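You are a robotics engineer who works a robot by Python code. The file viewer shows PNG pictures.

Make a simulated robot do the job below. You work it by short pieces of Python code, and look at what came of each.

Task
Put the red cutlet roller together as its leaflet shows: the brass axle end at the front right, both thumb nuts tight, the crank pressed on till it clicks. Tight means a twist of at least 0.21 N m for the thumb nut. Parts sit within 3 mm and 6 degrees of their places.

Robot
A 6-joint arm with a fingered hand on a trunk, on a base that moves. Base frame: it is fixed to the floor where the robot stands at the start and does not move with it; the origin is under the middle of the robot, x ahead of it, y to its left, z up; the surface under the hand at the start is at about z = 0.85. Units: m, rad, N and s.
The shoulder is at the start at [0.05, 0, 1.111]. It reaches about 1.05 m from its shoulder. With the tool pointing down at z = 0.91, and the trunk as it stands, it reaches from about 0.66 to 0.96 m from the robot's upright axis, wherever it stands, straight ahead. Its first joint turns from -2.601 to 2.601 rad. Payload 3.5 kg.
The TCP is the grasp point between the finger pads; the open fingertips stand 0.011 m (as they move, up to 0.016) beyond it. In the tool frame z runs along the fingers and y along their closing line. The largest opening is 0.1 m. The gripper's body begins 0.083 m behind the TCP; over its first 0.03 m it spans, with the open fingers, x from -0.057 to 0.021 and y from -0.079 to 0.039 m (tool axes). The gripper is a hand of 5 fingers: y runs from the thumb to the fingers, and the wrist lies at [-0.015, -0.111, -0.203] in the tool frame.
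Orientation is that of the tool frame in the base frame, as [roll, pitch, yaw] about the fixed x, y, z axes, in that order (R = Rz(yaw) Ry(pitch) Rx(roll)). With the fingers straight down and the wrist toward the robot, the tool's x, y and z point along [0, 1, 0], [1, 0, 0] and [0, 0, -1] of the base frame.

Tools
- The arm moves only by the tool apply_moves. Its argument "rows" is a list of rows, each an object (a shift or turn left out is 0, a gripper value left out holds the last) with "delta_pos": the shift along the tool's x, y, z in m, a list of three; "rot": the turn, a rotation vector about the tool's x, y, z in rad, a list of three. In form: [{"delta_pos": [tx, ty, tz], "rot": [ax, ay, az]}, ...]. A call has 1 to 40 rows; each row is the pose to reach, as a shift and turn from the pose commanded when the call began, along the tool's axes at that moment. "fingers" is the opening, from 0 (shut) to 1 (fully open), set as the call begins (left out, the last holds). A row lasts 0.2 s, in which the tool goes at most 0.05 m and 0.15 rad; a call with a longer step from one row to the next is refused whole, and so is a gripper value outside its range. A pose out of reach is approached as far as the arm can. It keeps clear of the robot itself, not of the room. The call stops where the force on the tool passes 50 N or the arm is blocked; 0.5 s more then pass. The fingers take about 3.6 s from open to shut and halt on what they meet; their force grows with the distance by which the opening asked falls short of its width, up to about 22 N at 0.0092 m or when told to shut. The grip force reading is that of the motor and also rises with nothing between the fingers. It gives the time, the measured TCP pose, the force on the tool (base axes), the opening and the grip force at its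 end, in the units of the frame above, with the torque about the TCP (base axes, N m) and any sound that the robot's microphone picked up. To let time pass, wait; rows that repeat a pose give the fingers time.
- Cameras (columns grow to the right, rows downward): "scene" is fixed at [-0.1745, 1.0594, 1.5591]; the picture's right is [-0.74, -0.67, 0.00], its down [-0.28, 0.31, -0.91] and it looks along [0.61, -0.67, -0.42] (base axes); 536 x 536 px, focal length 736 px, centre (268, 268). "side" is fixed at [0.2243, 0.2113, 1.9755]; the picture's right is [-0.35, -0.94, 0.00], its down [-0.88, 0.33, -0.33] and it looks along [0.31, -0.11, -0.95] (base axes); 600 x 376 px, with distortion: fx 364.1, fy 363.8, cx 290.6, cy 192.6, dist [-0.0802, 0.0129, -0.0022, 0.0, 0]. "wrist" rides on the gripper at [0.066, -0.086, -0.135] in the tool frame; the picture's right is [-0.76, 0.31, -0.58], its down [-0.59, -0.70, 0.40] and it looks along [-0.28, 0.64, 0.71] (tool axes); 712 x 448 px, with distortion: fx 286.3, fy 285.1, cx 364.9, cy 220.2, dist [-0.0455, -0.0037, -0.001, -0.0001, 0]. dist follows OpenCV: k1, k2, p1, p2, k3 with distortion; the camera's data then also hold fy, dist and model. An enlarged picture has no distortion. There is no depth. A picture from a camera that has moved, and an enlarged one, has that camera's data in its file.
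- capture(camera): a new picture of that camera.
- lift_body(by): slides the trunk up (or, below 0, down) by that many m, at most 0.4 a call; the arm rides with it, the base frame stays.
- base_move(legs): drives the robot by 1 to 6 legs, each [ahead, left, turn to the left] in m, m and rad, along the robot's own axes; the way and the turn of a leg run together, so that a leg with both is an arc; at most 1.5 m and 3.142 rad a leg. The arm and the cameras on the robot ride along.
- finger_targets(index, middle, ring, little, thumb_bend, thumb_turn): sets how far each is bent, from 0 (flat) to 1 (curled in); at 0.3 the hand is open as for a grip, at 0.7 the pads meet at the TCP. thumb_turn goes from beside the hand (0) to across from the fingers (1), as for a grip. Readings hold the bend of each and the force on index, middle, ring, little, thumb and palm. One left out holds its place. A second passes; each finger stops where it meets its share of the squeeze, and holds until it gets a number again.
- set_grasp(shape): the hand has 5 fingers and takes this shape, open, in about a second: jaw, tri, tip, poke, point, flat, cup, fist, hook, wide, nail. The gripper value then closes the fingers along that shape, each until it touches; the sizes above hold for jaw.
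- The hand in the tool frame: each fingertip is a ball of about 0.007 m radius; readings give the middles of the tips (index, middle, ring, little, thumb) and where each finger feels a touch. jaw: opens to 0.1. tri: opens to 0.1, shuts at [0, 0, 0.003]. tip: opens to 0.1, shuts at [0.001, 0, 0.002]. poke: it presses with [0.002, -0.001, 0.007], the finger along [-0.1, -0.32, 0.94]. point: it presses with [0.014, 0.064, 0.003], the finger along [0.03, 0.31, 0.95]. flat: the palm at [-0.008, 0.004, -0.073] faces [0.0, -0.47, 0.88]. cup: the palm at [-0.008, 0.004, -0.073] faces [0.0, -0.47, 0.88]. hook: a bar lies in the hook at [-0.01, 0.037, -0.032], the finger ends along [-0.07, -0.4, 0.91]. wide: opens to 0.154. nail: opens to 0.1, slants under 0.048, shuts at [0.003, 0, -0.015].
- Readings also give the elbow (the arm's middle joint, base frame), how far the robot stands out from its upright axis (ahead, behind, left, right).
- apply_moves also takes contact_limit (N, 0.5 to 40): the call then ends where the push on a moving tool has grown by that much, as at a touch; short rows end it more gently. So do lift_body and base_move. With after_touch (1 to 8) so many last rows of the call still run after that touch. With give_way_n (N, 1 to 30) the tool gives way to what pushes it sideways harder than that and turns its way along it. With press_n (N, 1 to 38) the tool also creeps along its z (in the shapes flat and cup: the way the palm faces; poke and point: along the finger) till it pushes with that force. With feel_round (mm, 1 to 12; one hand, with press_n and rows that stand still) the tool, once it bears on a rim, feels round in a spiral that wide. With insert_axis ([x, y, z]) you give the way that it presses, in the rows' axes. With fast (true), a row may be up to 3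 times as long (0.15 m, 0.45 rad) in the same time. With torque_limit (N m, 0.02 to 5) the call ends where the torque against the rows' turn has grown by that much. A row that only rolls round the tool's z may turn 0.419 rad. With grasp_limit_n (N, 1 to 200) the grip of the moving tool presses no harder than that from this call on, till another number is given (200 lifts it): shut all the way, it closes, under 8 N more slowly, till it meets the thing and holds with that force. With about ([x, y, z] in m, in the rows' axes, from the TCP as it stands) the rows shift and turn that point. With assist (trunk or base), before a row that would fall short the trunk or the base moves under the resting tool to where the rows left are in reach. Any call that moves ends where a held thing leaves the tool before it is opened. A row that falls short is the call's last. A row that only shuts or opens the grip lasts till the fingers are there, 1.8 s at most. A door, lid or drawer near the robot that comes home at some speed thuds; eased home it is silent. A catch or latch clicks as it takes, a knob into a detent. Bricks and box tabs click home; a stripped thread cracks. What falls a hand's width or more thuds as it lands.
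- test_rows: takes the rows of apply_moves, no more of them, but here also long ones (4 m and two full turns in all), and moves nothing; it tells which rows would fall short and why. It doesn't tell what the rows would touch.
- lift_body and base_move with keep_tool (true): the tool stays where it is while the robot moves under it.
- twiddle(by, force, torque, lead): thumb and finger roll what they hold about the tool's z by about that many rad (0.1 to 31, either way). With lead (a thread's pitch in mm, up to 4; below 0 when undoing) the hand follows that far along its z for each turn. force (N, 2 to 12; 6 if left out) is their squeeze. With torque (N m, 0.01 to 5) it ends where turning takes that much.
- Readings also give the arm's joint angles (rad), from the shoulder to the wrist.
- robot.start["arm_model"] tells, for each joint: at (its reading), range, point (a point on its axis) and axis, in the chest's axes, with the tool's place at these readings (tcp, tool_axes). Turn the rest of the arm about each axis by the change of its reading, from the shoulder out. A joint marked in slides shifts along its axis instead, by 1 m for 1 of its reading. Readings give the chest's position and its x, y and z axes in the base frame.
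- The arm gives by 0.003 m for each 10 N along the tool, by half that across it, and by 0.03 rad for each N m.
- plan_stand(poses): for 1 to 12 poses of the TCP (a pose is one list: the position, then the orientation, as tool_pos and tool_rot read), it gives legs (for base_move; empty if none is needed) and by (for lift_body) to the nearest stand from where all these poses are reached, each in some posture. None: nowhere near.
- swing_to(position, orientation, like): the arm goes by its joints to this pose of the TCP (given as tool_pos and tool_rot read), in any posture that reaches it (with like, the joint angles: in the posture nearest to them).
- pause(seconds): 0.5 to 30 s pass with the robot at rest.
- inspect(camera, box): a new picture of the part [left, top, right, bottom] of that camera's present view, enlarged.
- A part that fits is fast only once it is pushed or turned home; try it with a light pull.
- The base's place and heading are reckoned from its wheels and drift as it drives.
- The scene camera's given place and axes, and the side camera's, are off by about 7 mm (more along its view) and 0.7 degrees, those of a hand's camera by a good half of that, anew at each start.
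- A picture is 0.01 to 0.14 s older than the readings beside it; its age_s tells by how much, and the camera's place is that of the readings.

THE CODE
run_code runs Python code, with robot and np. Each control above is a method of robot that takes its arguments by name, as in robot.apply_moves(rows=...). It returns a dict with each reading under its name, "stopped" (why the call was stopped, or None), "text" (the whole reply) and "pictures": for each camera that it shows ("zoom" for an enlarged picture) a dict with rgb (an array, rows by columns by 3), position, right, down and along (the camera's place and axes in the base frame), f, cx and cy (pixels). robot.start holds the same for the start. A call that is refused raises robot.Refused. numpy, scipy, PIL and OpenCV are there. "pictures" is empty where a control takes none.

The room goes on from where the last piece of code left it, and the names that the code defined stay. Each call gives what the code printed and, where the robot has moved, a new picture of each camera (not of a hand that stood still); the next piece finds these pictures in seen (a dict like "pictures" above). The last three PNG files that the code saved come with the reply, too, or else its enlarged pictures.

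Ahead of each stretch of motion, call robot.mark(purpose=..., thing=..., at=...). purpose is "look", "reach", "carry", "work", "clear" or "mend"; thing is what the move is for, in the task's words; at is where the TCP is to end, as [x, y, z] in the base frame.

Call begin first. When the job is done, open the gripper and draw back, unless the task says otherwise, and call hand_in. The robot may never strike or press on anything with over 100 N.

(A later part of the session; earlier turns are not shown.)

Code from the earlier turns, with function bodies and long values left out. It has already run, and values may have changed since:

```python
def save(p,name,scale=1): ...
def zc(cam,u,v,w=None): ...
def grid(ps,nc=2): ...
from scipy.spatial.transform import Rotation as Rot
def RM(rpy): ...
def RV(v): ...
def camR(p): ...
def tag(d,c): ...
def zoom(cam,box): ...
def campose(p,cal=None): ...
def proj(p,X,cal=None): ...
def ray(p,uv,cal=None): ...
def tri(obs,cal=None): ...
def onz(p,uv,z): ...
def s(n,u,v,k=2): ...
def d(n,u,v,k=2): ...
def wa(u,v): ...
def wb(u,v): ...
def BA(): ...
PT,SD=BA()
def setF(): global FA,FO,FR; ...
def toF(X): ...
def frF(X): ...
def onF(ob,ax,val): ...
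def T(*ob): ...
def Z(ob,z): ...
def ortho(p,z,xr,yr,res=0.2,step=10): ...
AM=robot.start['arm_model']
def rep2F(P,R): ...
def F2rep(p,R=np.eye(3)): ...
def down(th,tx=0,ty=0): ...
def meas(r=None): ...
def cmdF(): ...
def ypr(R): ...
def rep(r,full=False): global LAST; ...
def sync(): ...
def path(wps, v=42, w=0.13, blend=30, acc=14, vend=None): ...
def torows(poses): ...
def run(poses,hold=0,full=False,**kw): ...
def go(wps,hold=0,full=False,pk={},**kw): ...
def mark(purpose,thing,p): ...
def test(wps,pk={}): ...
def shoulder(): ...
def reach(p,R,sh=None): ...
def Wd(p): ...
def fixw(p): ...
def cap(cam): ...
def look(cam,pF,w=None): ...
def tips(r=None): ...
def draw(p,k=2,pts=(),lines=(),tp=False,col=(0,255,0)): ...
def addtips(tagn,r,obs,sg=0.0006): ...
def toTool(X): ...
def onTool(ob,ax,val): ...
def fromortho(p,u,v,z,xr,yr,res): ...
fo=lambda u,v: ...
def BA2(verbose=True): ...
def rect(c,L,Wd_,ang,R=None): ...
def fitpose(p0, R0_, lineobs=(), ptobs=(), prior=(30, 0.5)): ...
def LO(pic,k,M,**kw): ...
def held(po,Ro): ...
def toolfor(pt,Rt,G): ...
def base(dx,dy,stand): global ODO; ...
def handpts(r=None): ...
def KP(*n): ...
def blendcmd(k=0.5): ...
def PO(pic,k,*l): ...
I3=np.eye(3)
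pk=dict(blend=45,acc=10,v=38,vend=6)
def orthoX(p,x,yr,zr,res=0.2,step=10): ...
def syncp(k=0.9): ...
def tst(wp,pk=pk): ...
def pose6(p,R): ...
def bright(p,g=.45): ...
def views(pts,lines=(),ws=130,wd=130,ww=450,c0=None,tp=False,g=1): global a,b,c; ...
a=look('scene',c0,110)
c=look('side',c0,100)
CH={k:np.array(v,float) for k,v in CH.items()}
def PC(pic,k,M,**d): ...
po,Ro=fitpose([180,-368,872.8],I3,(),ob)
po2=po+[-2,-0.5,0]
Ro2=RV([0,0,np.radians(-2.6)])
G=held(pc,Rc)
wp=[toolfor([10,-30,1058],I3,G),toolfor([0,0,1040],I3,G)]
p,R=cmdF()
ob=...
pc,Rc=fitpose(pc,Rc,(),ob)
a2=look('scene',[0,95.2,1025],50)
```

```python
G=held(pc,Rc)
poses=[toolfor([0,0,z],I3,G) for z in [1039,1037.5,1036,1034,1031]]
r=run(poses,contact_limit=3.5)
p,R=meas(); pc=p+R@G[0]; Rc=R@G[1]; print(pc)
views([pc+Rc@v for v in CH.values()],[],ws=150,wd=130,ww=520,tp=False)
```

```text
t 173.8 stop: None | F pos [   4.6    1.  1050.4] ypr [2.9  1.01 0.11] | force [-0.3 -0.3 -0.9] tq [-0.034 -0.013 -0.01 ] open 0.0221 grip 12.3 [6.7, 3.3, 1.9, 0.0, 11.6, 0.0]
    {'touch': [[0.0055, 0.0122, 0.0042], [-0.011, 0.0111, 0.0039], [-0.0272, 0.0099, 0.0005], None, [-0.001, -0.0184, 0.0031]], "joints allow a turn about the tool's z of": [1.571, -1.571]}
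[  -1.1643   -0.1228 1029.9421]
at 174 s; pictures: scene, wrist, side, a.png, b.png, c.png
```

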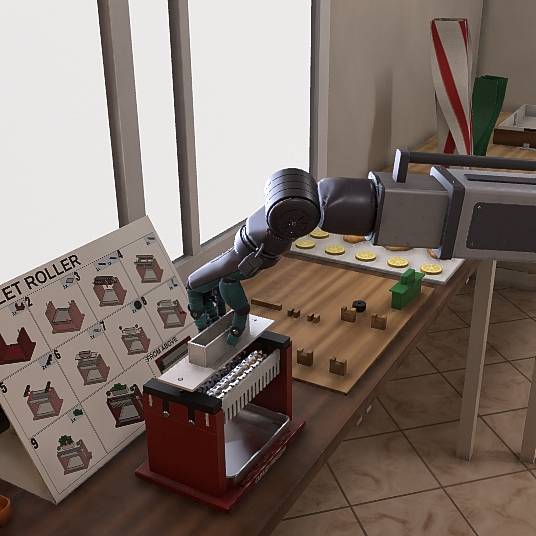

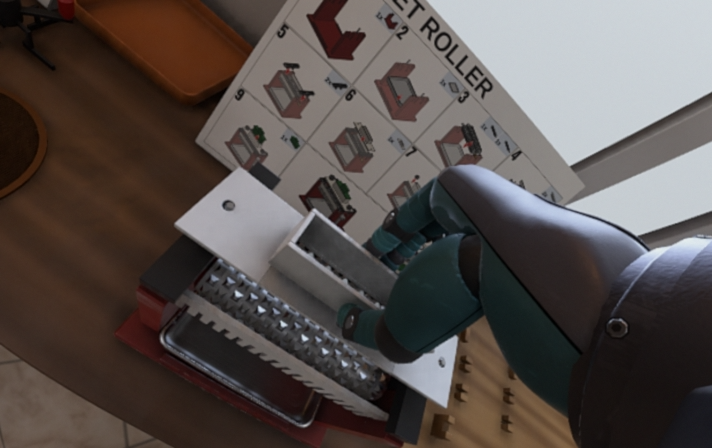

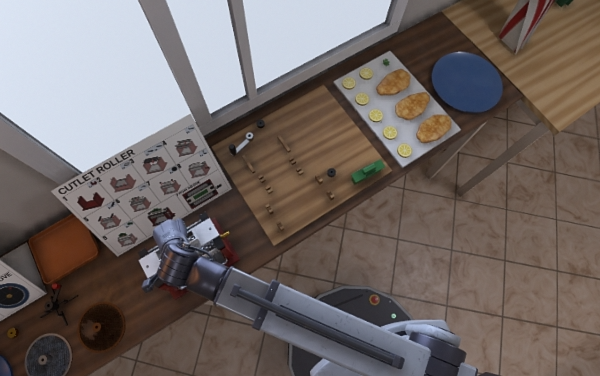

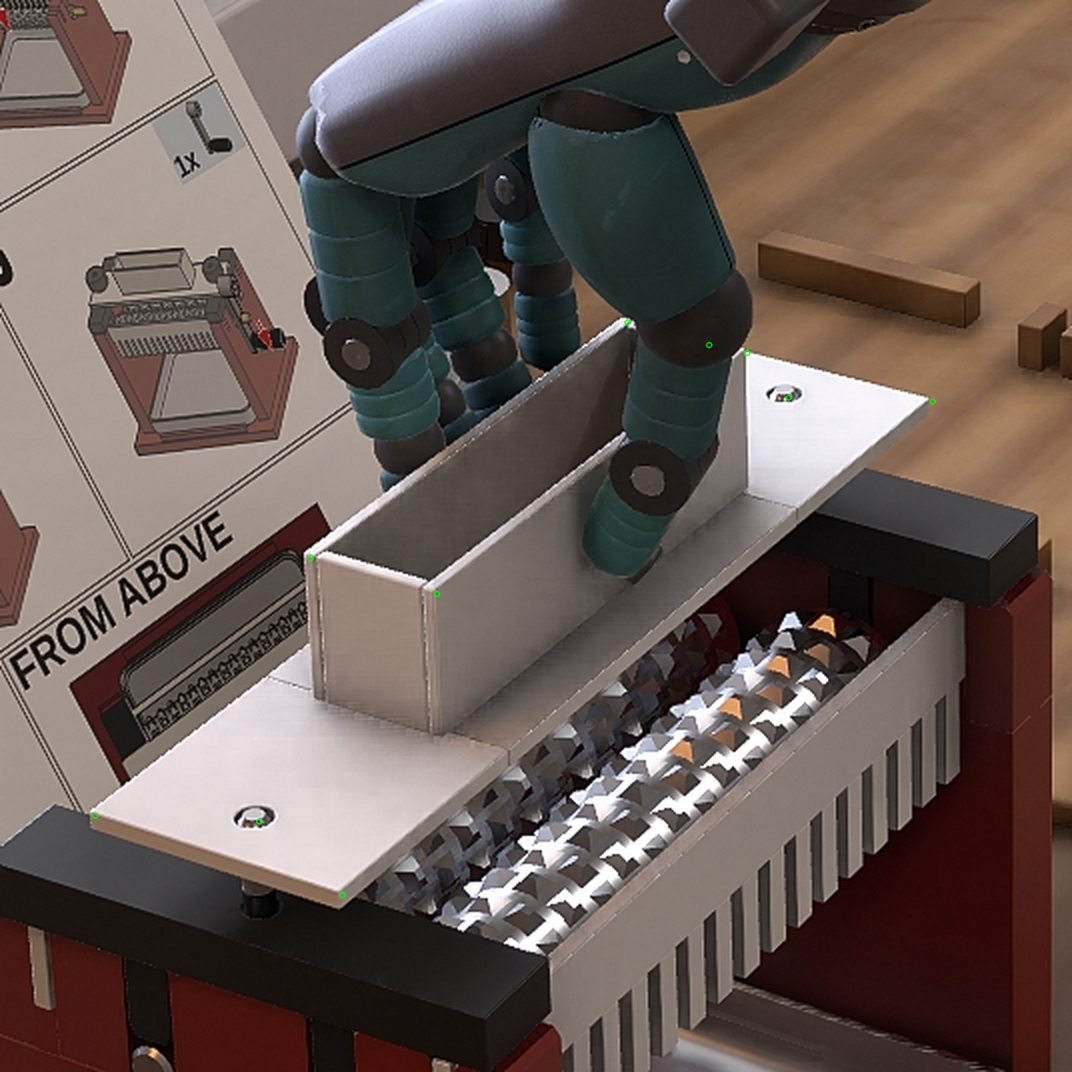

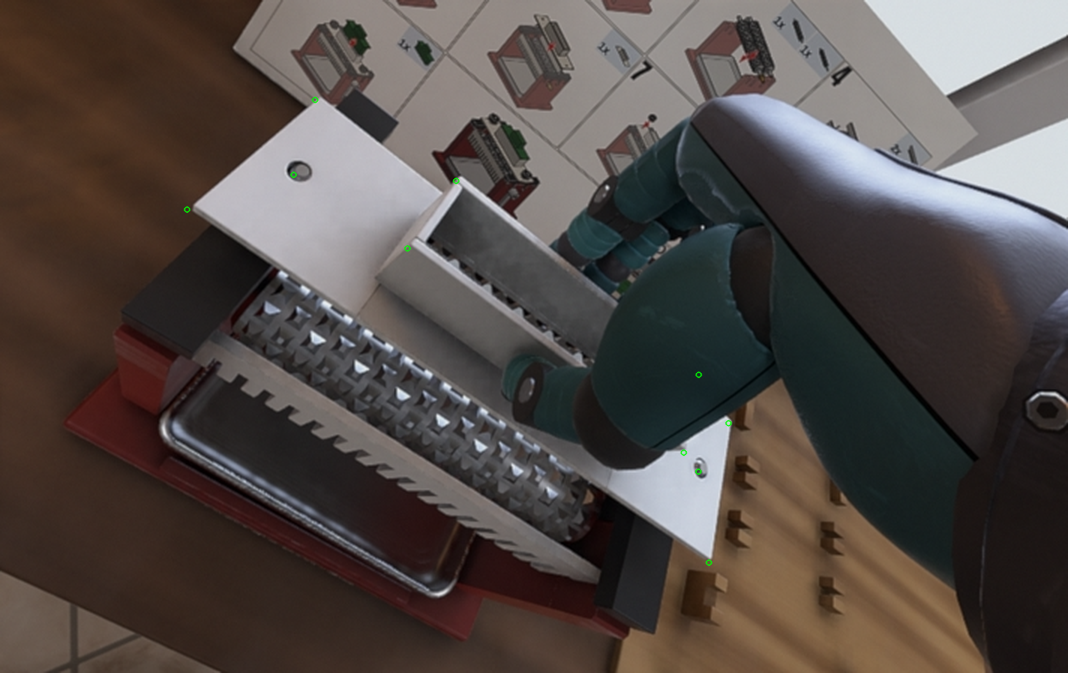

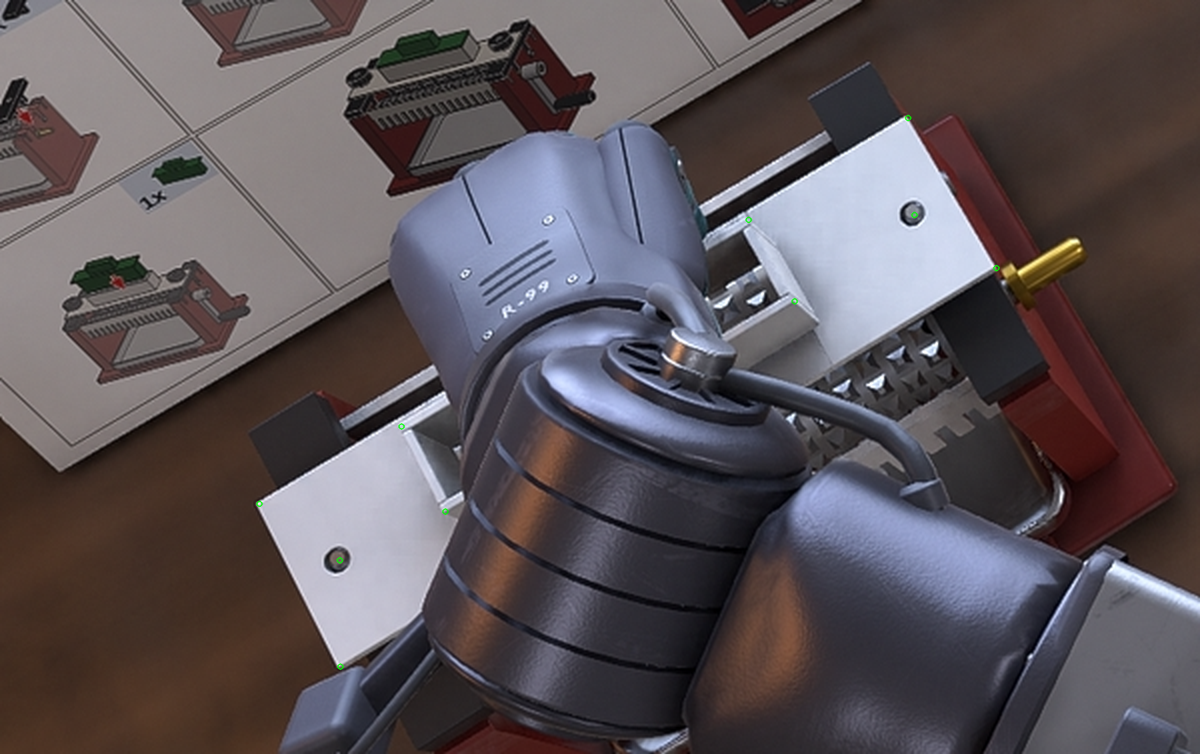

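```python
poses=[toolfor([0,0,z],I3,G) for z in [1027,1022.5,1018.5,1016,1014.3]]
r=run(poses,contact_limit=5)
p,R=meas(); pc=p+R@G[0]; Rc=R@G[1]; print(pc)
o=np.array([0,0,1015.2])
views([o+v for v in CH.values()],[],ws=150,wd=130,ww=520,tp=False)
n1=look('scene',[286.2,-411.9,868],40); n2=look('scene',[2.2,-513.5,868],40); m1=look('side',[286.2,-411.9,868],40); m2=look('side',[2.2,-513.5,868],40)
save(np.hstack([draw(bright(n1,1.8),1.3,[[286.2,-411.9,875.2]]),draw(bright(n2,1.8),1.3,[[2.2,-513.5,875.3]])]),'b.png')
save(np.hstack([draw(bright(m1,1.8),1.3,[[286.2,-411.9,875.2]]),draw(bright(m2,1.8),1.3,[[2.2,-513.5,875.3]])]),'c.png')
```

```text
t 175.1 stop: None | F pos [   4.4    1.9 1036.2] ypr [3.13 0.89 0.06] | force [-0.1  0.1  1.9] tq [-0.009 -0.039  0.03 ] open 0.0222 grip 12.3 [6.9, 3.3, 1.7, 0.0, 11.7, 0.0]
    {'touch': [[0.0062, 0.0119, 0.0037], [-0.0105, 0.0107, 0.0042], [-0.0271, 0.0103, 0.0004], None, [0.0003, -0.0178, 0.0036]], "joints allow a turn about the tool's z of": [1.571, -1.571]}
[  -1.2404    0.6816 1015.7315]
at 175 s; pictures: scene, wrist, side, a.png, b.png, c.png
```

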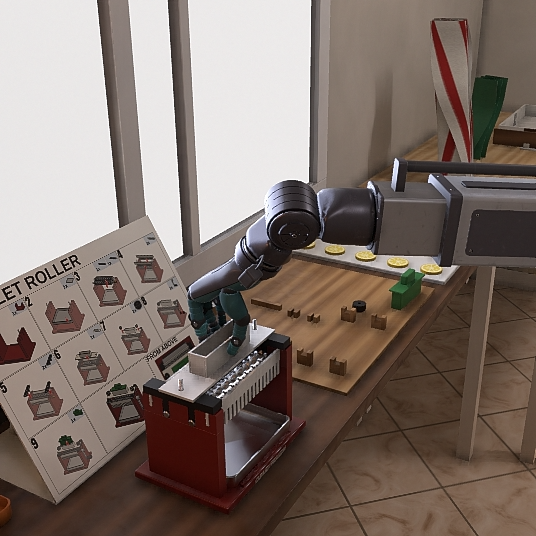

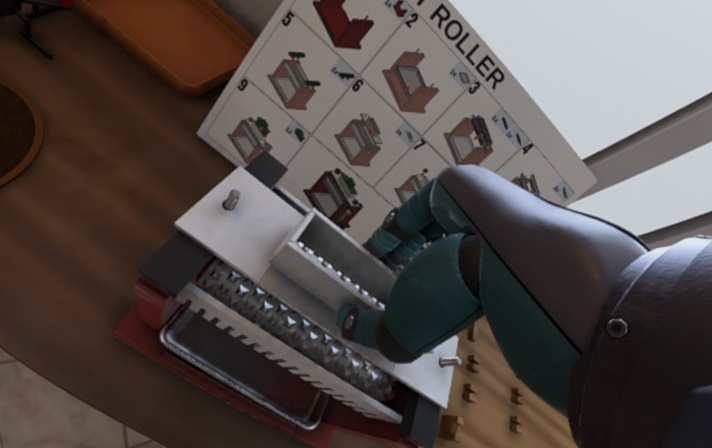

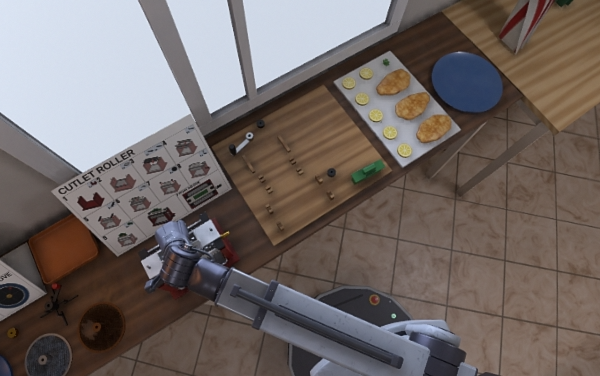

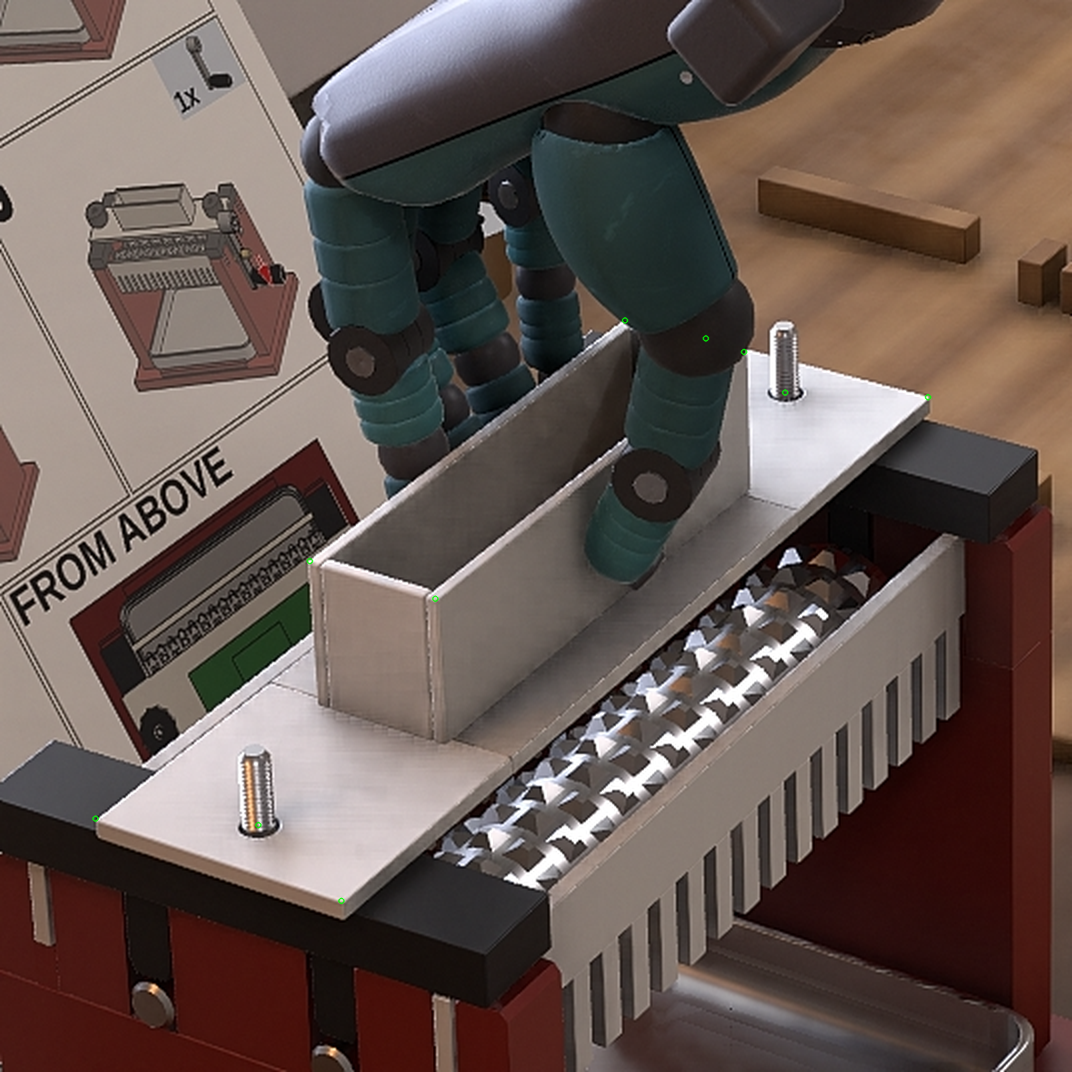

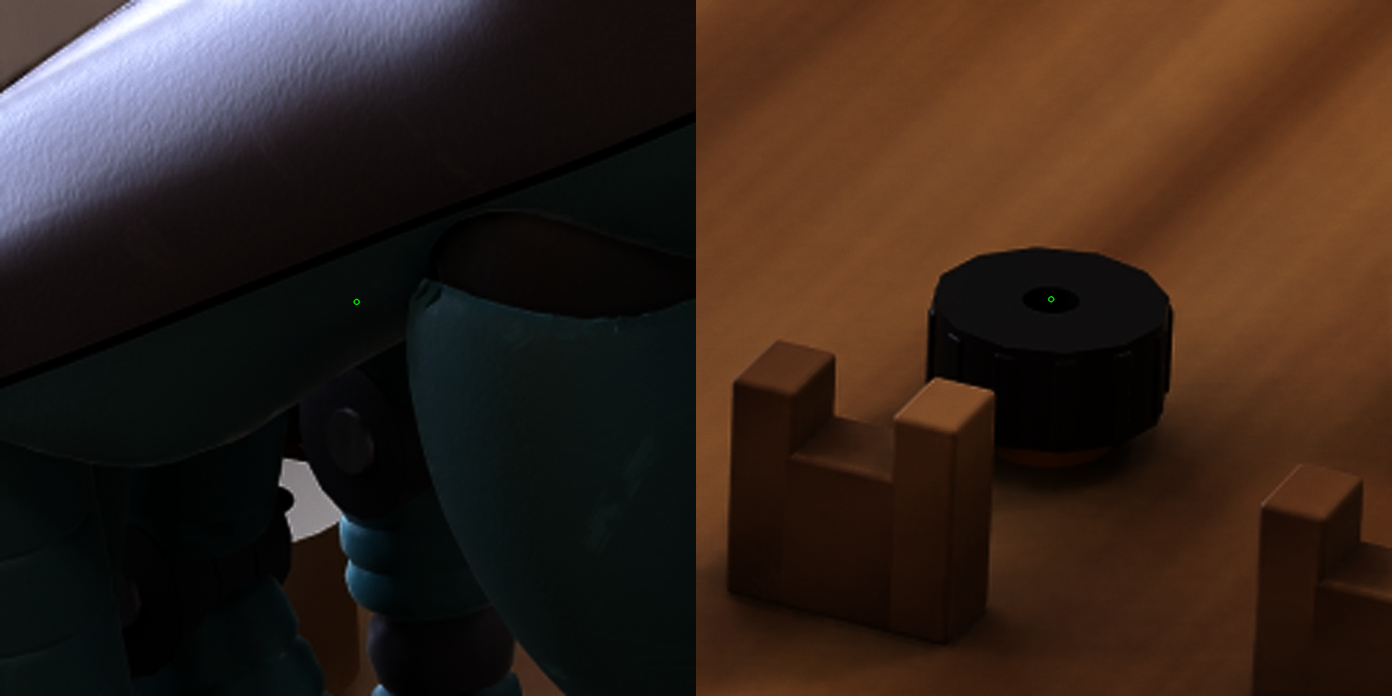

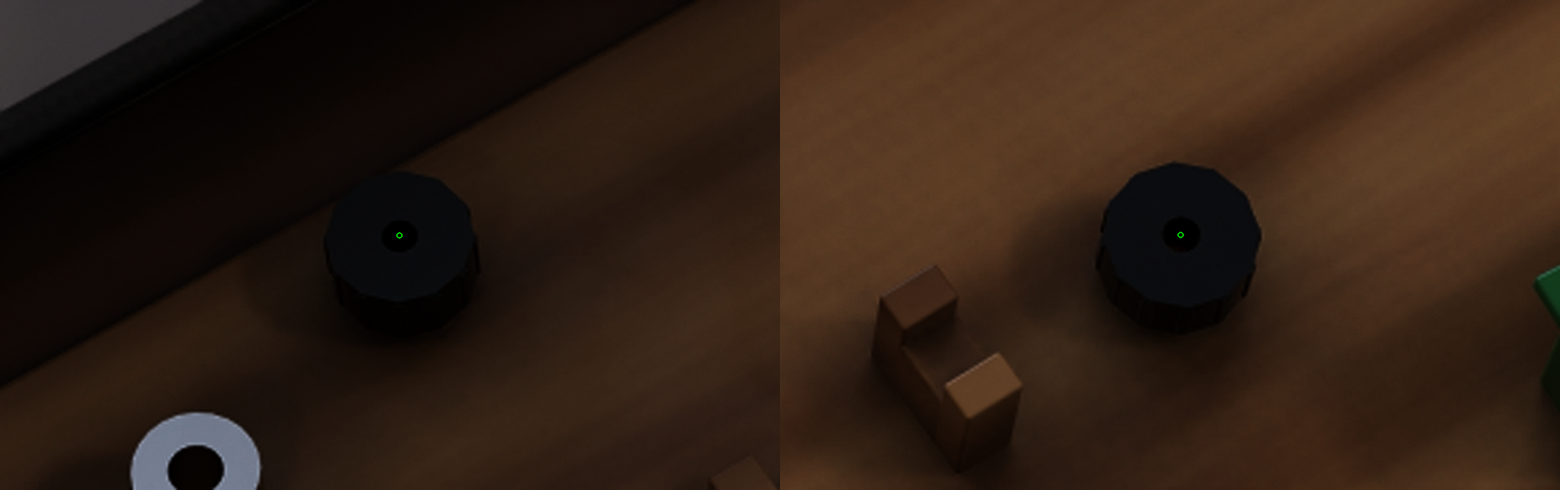

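```python
p,R=cmdF()
mark('clear','chute plate',[20,-40,1100])
r=run([(p+[0,0,1.0],R)],hold=1,fingers=46/154)
if max(r['finger forces'])<1:
    r=go([(p+[0,0,55],R),(np.array([25,-50,1105]),down(0))],pk=dict(blend=25,acc=7,v=30,vend=10))
    r=rep(robot.set_grasp(shape='tip'),True)
```

```text
t 175.9 stop: None | F pos [   4.4    1.7 1036. ] ypr [3.13 0.89 0.06] | force [-0.2 -0.3 -0.4] tq [ 0.01  -0.002  0.   ] open 0.0245 grip 0.1 [0.0, 0.0, 0.0, 0.0, 0.2, 0.0]
    {"joints allow a turn about the tool's z of": [1.571, -1.571]}
t 177.8 stop: None | F pos [  23.3  -48.8 1106.5] ypr [0.09 0.26 0.  ] | force [0.  0.2 1. ] tq [ 0.    0.   -0.03] open 0.0485 grip 0.1 [0.0, 0.0, 0.0, 0.0, 0.0, 0.1]
    {"joints allow a turn about the tool's z of": [1.396, -1.396]}
t 178.7 stop: None | F pos [  23.1  -48.4 1106.5] ypr [0.09 0.21 0.  ] | force [0.5 0.3 0.1] tq [-0.002 -0.01  -0.03 ] open 0.0984 grip 0.0 [0.0, 0.0, 0.0, 0.0, 0.1, 0.1]
time_s: 178.7
tool_pos: [0.5265, 0.3865, 1.1065]
tool_rot: [-3.138, 0.0, 1.787]
force: [0.4, 0.4, 0.1]
wrist_torque: [0.0, -0.01, -0.03]
opening: 0.0984
grasp_force: 0.0
shape: tip
bend: [0.3, 0.9, 0.9, 0.92, 0.31, 1.0]
finger forces: [0.0, 0.0, 0.0, 0.0, 0.1, 0.1]
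fingertips: [[0.0015, 0.0546, -0.0009], [-0.0093, -0.0119, -0.0299], [-0.0243, -0.0142, -0.0341], [-0.034, -0.0157, -0.0432], [-0.0001, -0.0566, 0.0029]]
joint angles: [-0.724, 1.768, 0.0, 0.061, -0.316, -1.206, 0.536]
elbow: [0.348, 0.2832, 1.2928]
trunk travel left (down, up): [-0.7, 0.01]
robot x, y, heading: [-0.025, -0.0043, -0.004]
stands out: [0.615, 0.326, 0.453, 0.31]
chest position: [-0.0268, -0.0037, 1.2044]
chest axes: [[1.0, -0.0024, 0.0009], [0.0024, 1.0, -0.0015], [-0.0009, 0.0015, 1.0]]
at 179 s; pictures: scene, wrist, side
```

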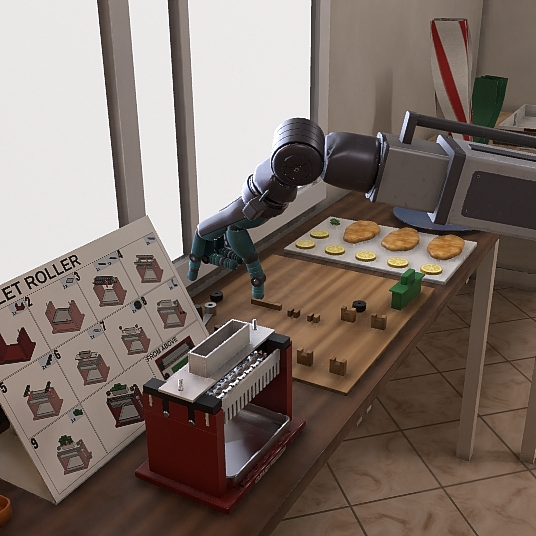

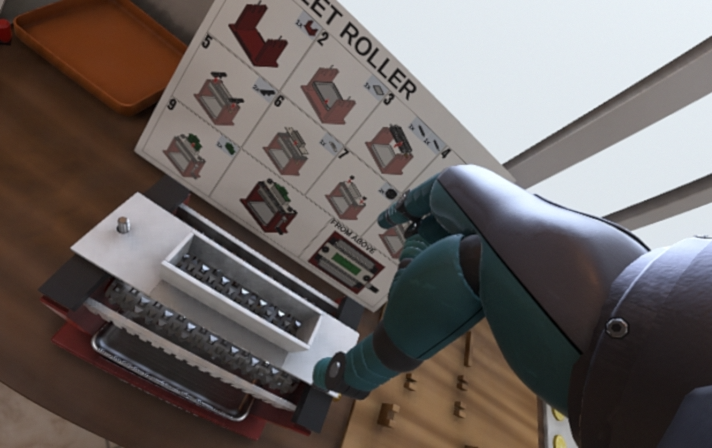

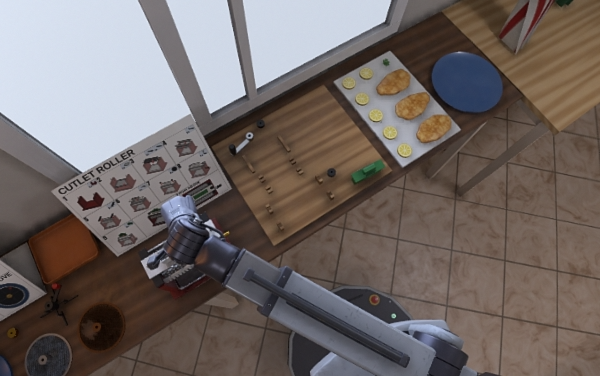

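```python
p,R=meas()
a=look('scene',p+[0,0,25],120); save(draw(bright(a,.8),2,[p],[[p+R@np.array([x,-30,z]),p+R@np.array([x,50,z])] for x,z in [(-10,0),(-10,-10),(-10,-20)]],tp=True),'a.png')
nf=np.array([286.2,-411.9,875.2]); nn=np.array([2.2,-513.5,875.3])
LL=[[[341,-250,z],[341,-600,z]] for z in (890,950)]+[[[351,-250,854],[351,-600,854]]]
b=look('scene',nf+[0,0,30],130); save(draw(bright(b,.8),2,[nf],LL),'b.png')
c=look('side',nf,130); save(draw(bright(c,.7),2,[nf],LL),'c.png')
```

```text
at 179 s; pictures: a.png, b.png, c.png
```

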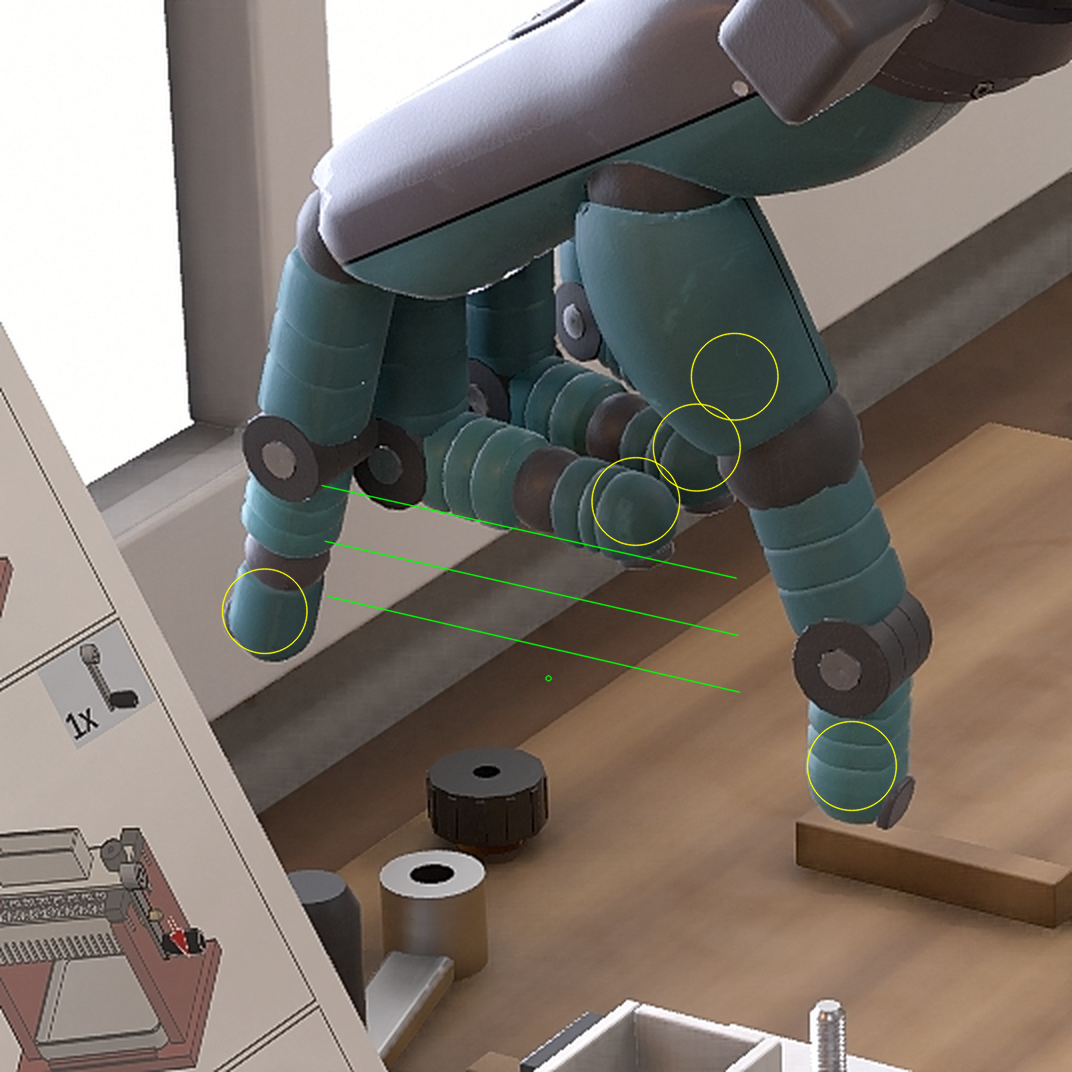

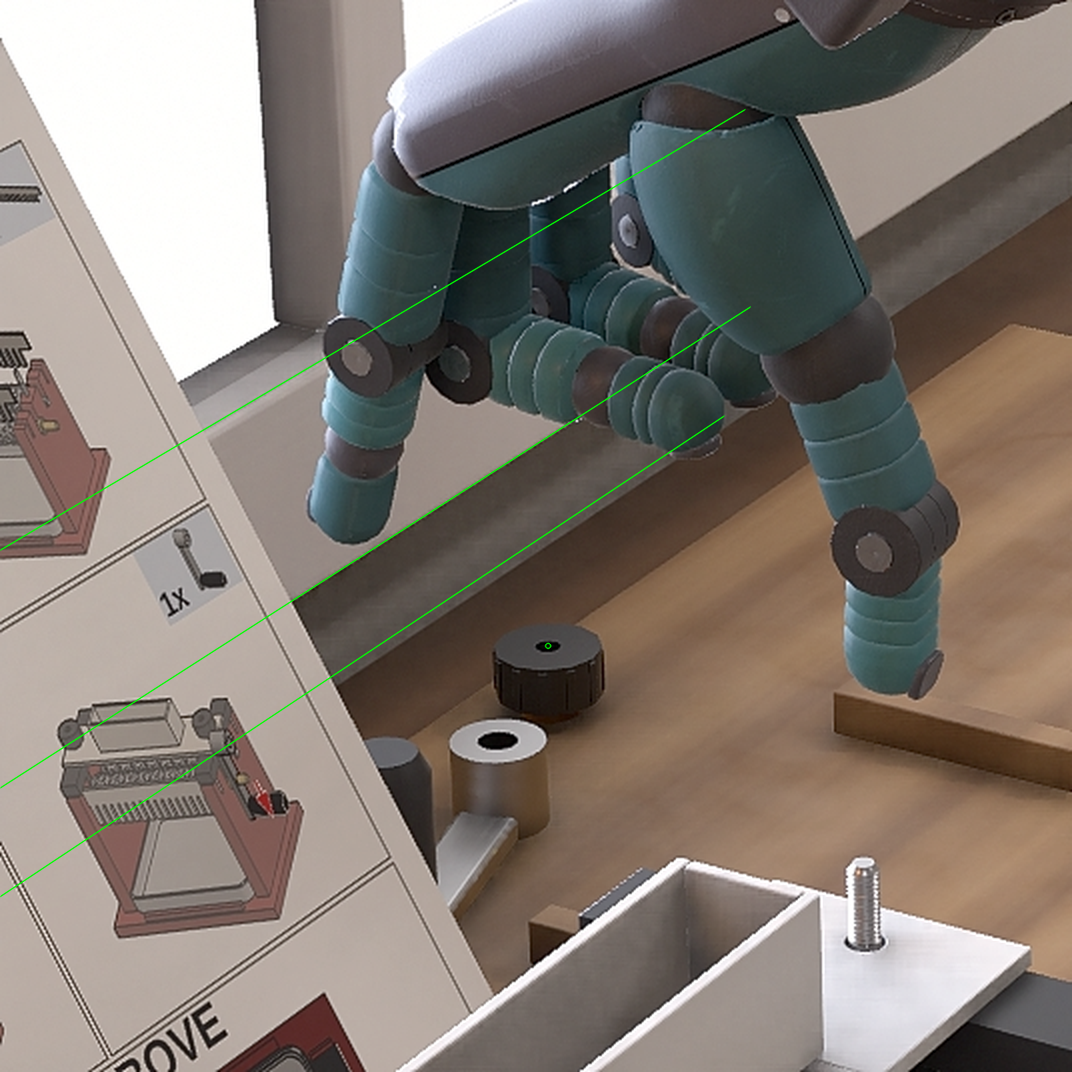

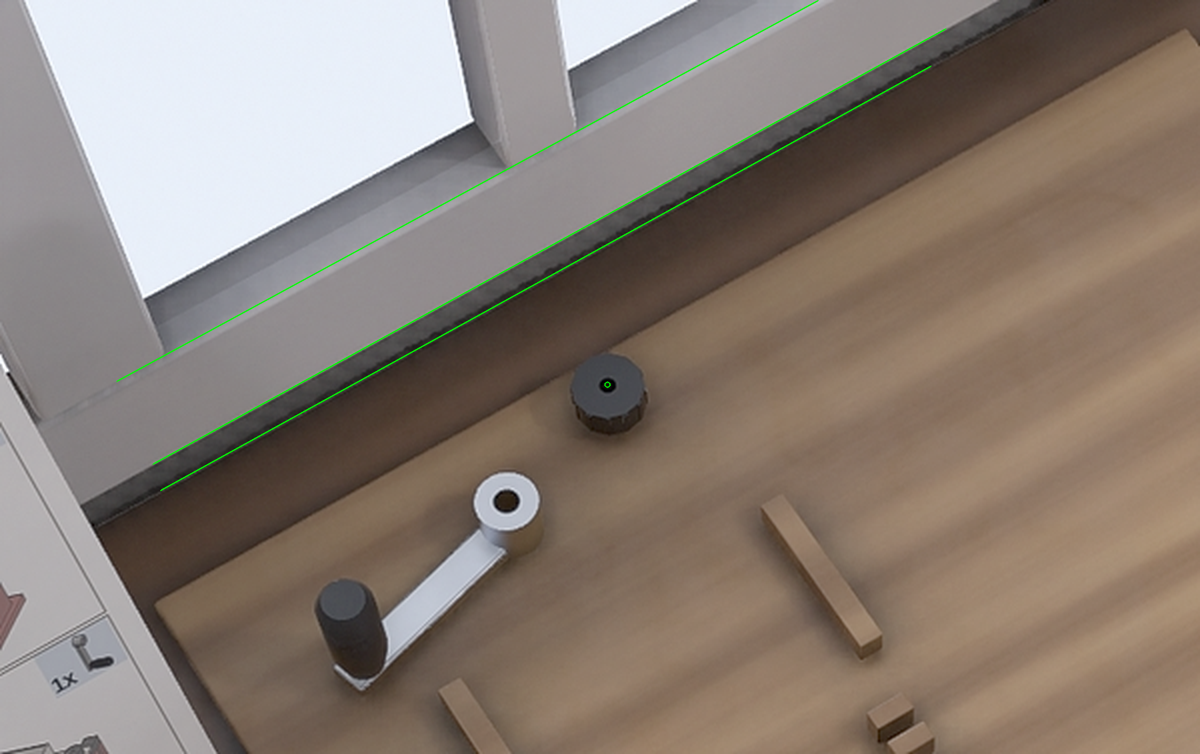

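```python
ims=[]
for n_ in (nf,nn):
    m=bright(look('side',n_,30),.5); ims.append(ortho(m,n_[2],(n_[0]-20,n_[0]+20),(n_[1]-20,n_[1]+20),res=0.06,step=100))
save(np.hstack(ims),'a.png')
print(AM['joints'][3] if 'joints' in AM else AM)
def tpose(p,R):
    t=robot.test_rows(rows=torows([(np.array(p,float),R)]))['text'].split('\n')[0]; print(np.round(p),np.round(ypr(R)),reach(p,R),t[:200])
for dx in (0,-3,-6): tpose([dx,-95.2,1028],down(20))
tpose([0,95.2,1028],down(25)); tpose(nf,down(-20)); tpose(nn,down(15))
```

```text
{'at': [0.81263, 2.01812, 0.0, 0.24208, 0.45239, -1.54322, -0.71401], 'range': [[-2.56563, 2.56563], [0.66323, 2.40855], [0.0, 0.0], [0.0, 0.33161], [-2.86234, 2.86234], [-2.00713, 2.00713], [-3.00197, 3.00197]], 'point': [[0.0508, 0.0004, -0.1297], [0.0509, 0.0004, 0.0003], [0.2742, -0.2352, 0.1559], [0.4368, -0.4067, 0.2692], [0.4368, -0.4067, 0.2692], [0.4988, -0.4721, 0.3124], [0.5379, -0.4722, 0.2605]], 'axis': [[-0.0008, -0.0004, -1.0], [-0.7261, -0.6876, 0.0009], [0.0, 0.0, 0.0], [0.6203, -0.6545, 0.4323], [0.6203, -0.6545, 0.4323], [-0.5233, -0.7559, -0.3934], [0.6012, -0.0002, -0.7991]], 'slides': [False, False, False, True, False, False, False], 'tcp': [0.6099, -0.4572, 0.1094], 'tool_axes': [[0.0, 1.0, -0.0003], [1.0, 0.0, -0.0008], [-0.0008, -0.0003, -1.0]]}
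[   0.  -95. 1028.] [20.  0.  0.] (485, 56) every row is in reach
[  -3.  -95. 1028.] [20.  0.  0.] (482, 56) every row is in reach
[  -6.  -95. 1028.] [20.  0.  0.] (480, 56) would fall short: row 1 (row 1: joint 3 at its end (1 is at the shoulder); short by 0.007 m and 0.017 rad; the last pose is in reach with the trunk moved by -0.05 m; with assist the robot looks for a 
[   0.   95. 1028.] [25.  0.  0.] (580, 57) every row is in reach
[ 286. -412.  875.] [-20.   0.   0.] (741, 45) every row is in reach
[   2. -514.  875.] [15.  0.  0.] (523, 51) would fall short: row 1 (row 1: joint 3 at its end (1 is at the shoulder); short by 0.389 m and 0.192 rad; another posture of the arm reaches the last pose; with assist the robot looks for a place fro
at 179 s; pictures: scene, wrist, side, a.png
```

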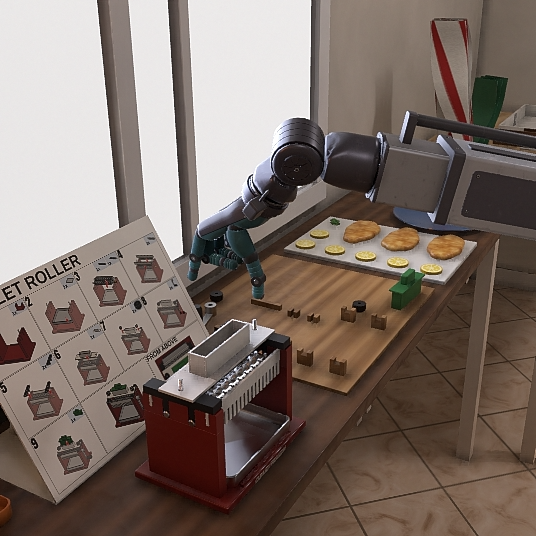

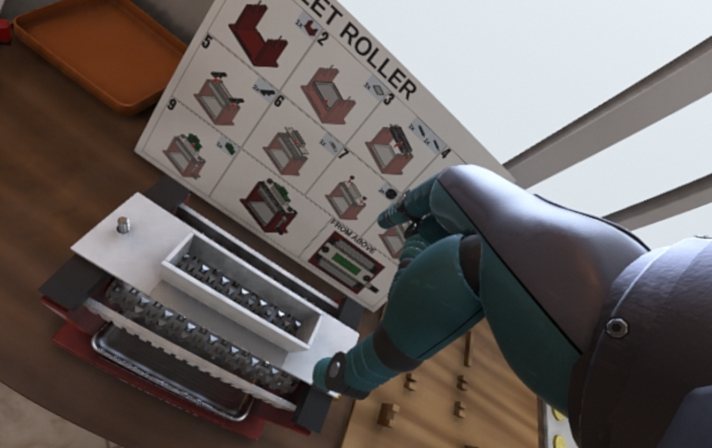

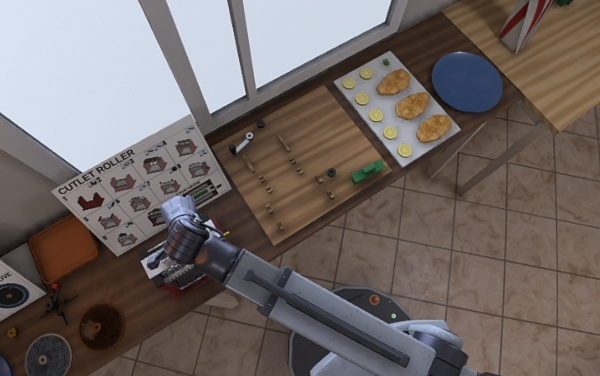

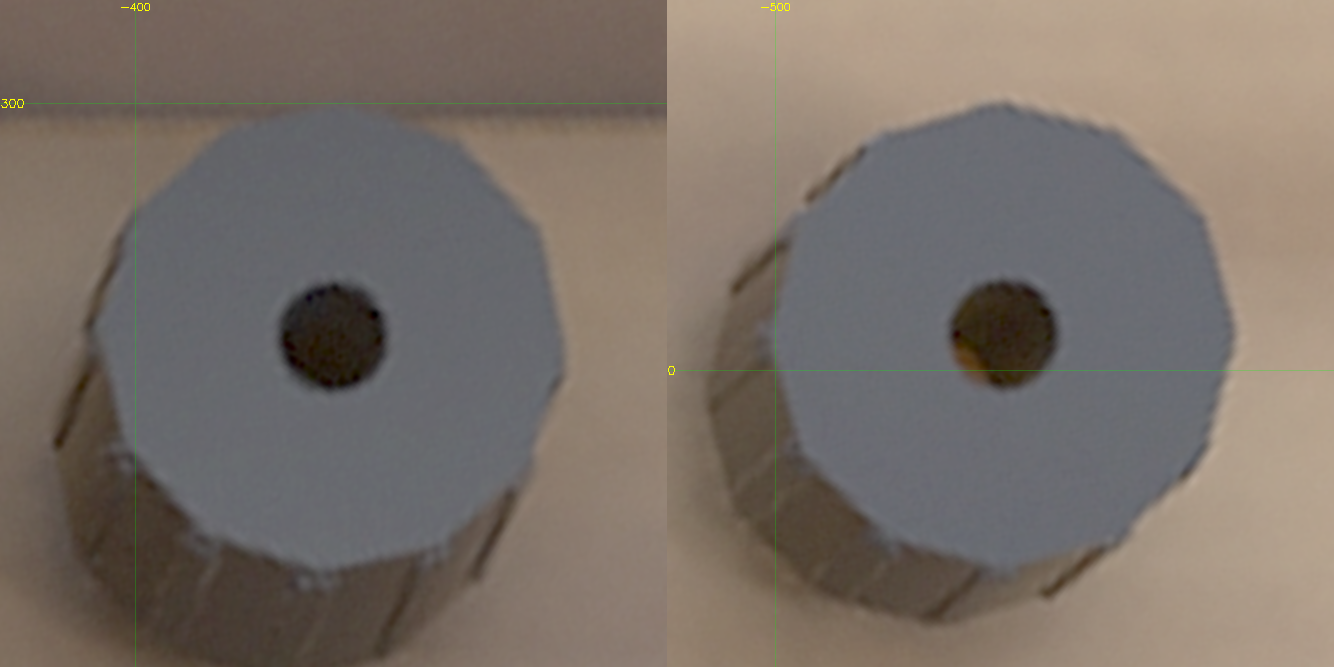

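```python
Rg=down(-18); pg=nf+[0,0,-2]+Rg@np.array([-0.5,1.5,0])
mark('reach','thumb nut',pg)
wp=[(np.array([150,-270,1060]),down(-9)),(pg+[-12,3,100],Rg),(pg+[0,0,24],Rg)]
if tst(wp): r=go(wp,pk=dict(blend=50,acc=10,v=38,vend=6),fingers=0.41)
syncp(); blendcmd(.4); print(np.round(tips(),1))
views([nf],[],ws=80,wd=80,ww=350,c0=nf+[0,0,15],tp=True,g=.8)
```

```text
every row is in reach [(594, 60), (720, 52), (739, 46)]
t 183.0 stop: None | F pos [ 286.9 -413.9  898.2] ypr [-17.67   0.15  -0.34] | force [ 0.2 -0.  -0.2] tq [ 0.031  0.003 -0.01 ] open 0.0333 grip 0.1 [0.0, 0.0, 0.1, 0.0, 0.0, 0.0]
    {"joints allow a turn about the tool's z of": [1.047, -1.222]}
[[ 314.6 -422.8  894.6]
 [ 273.1 -418.4  932.6]
 [ 263.4 -430.7  939.2]
 [ 262.1 -440.6  948. ]
 [ 265.6 -405.9  896.4]]
at 183 s; pictures: scene, wrist, side, a.png, b.png, c.png
```

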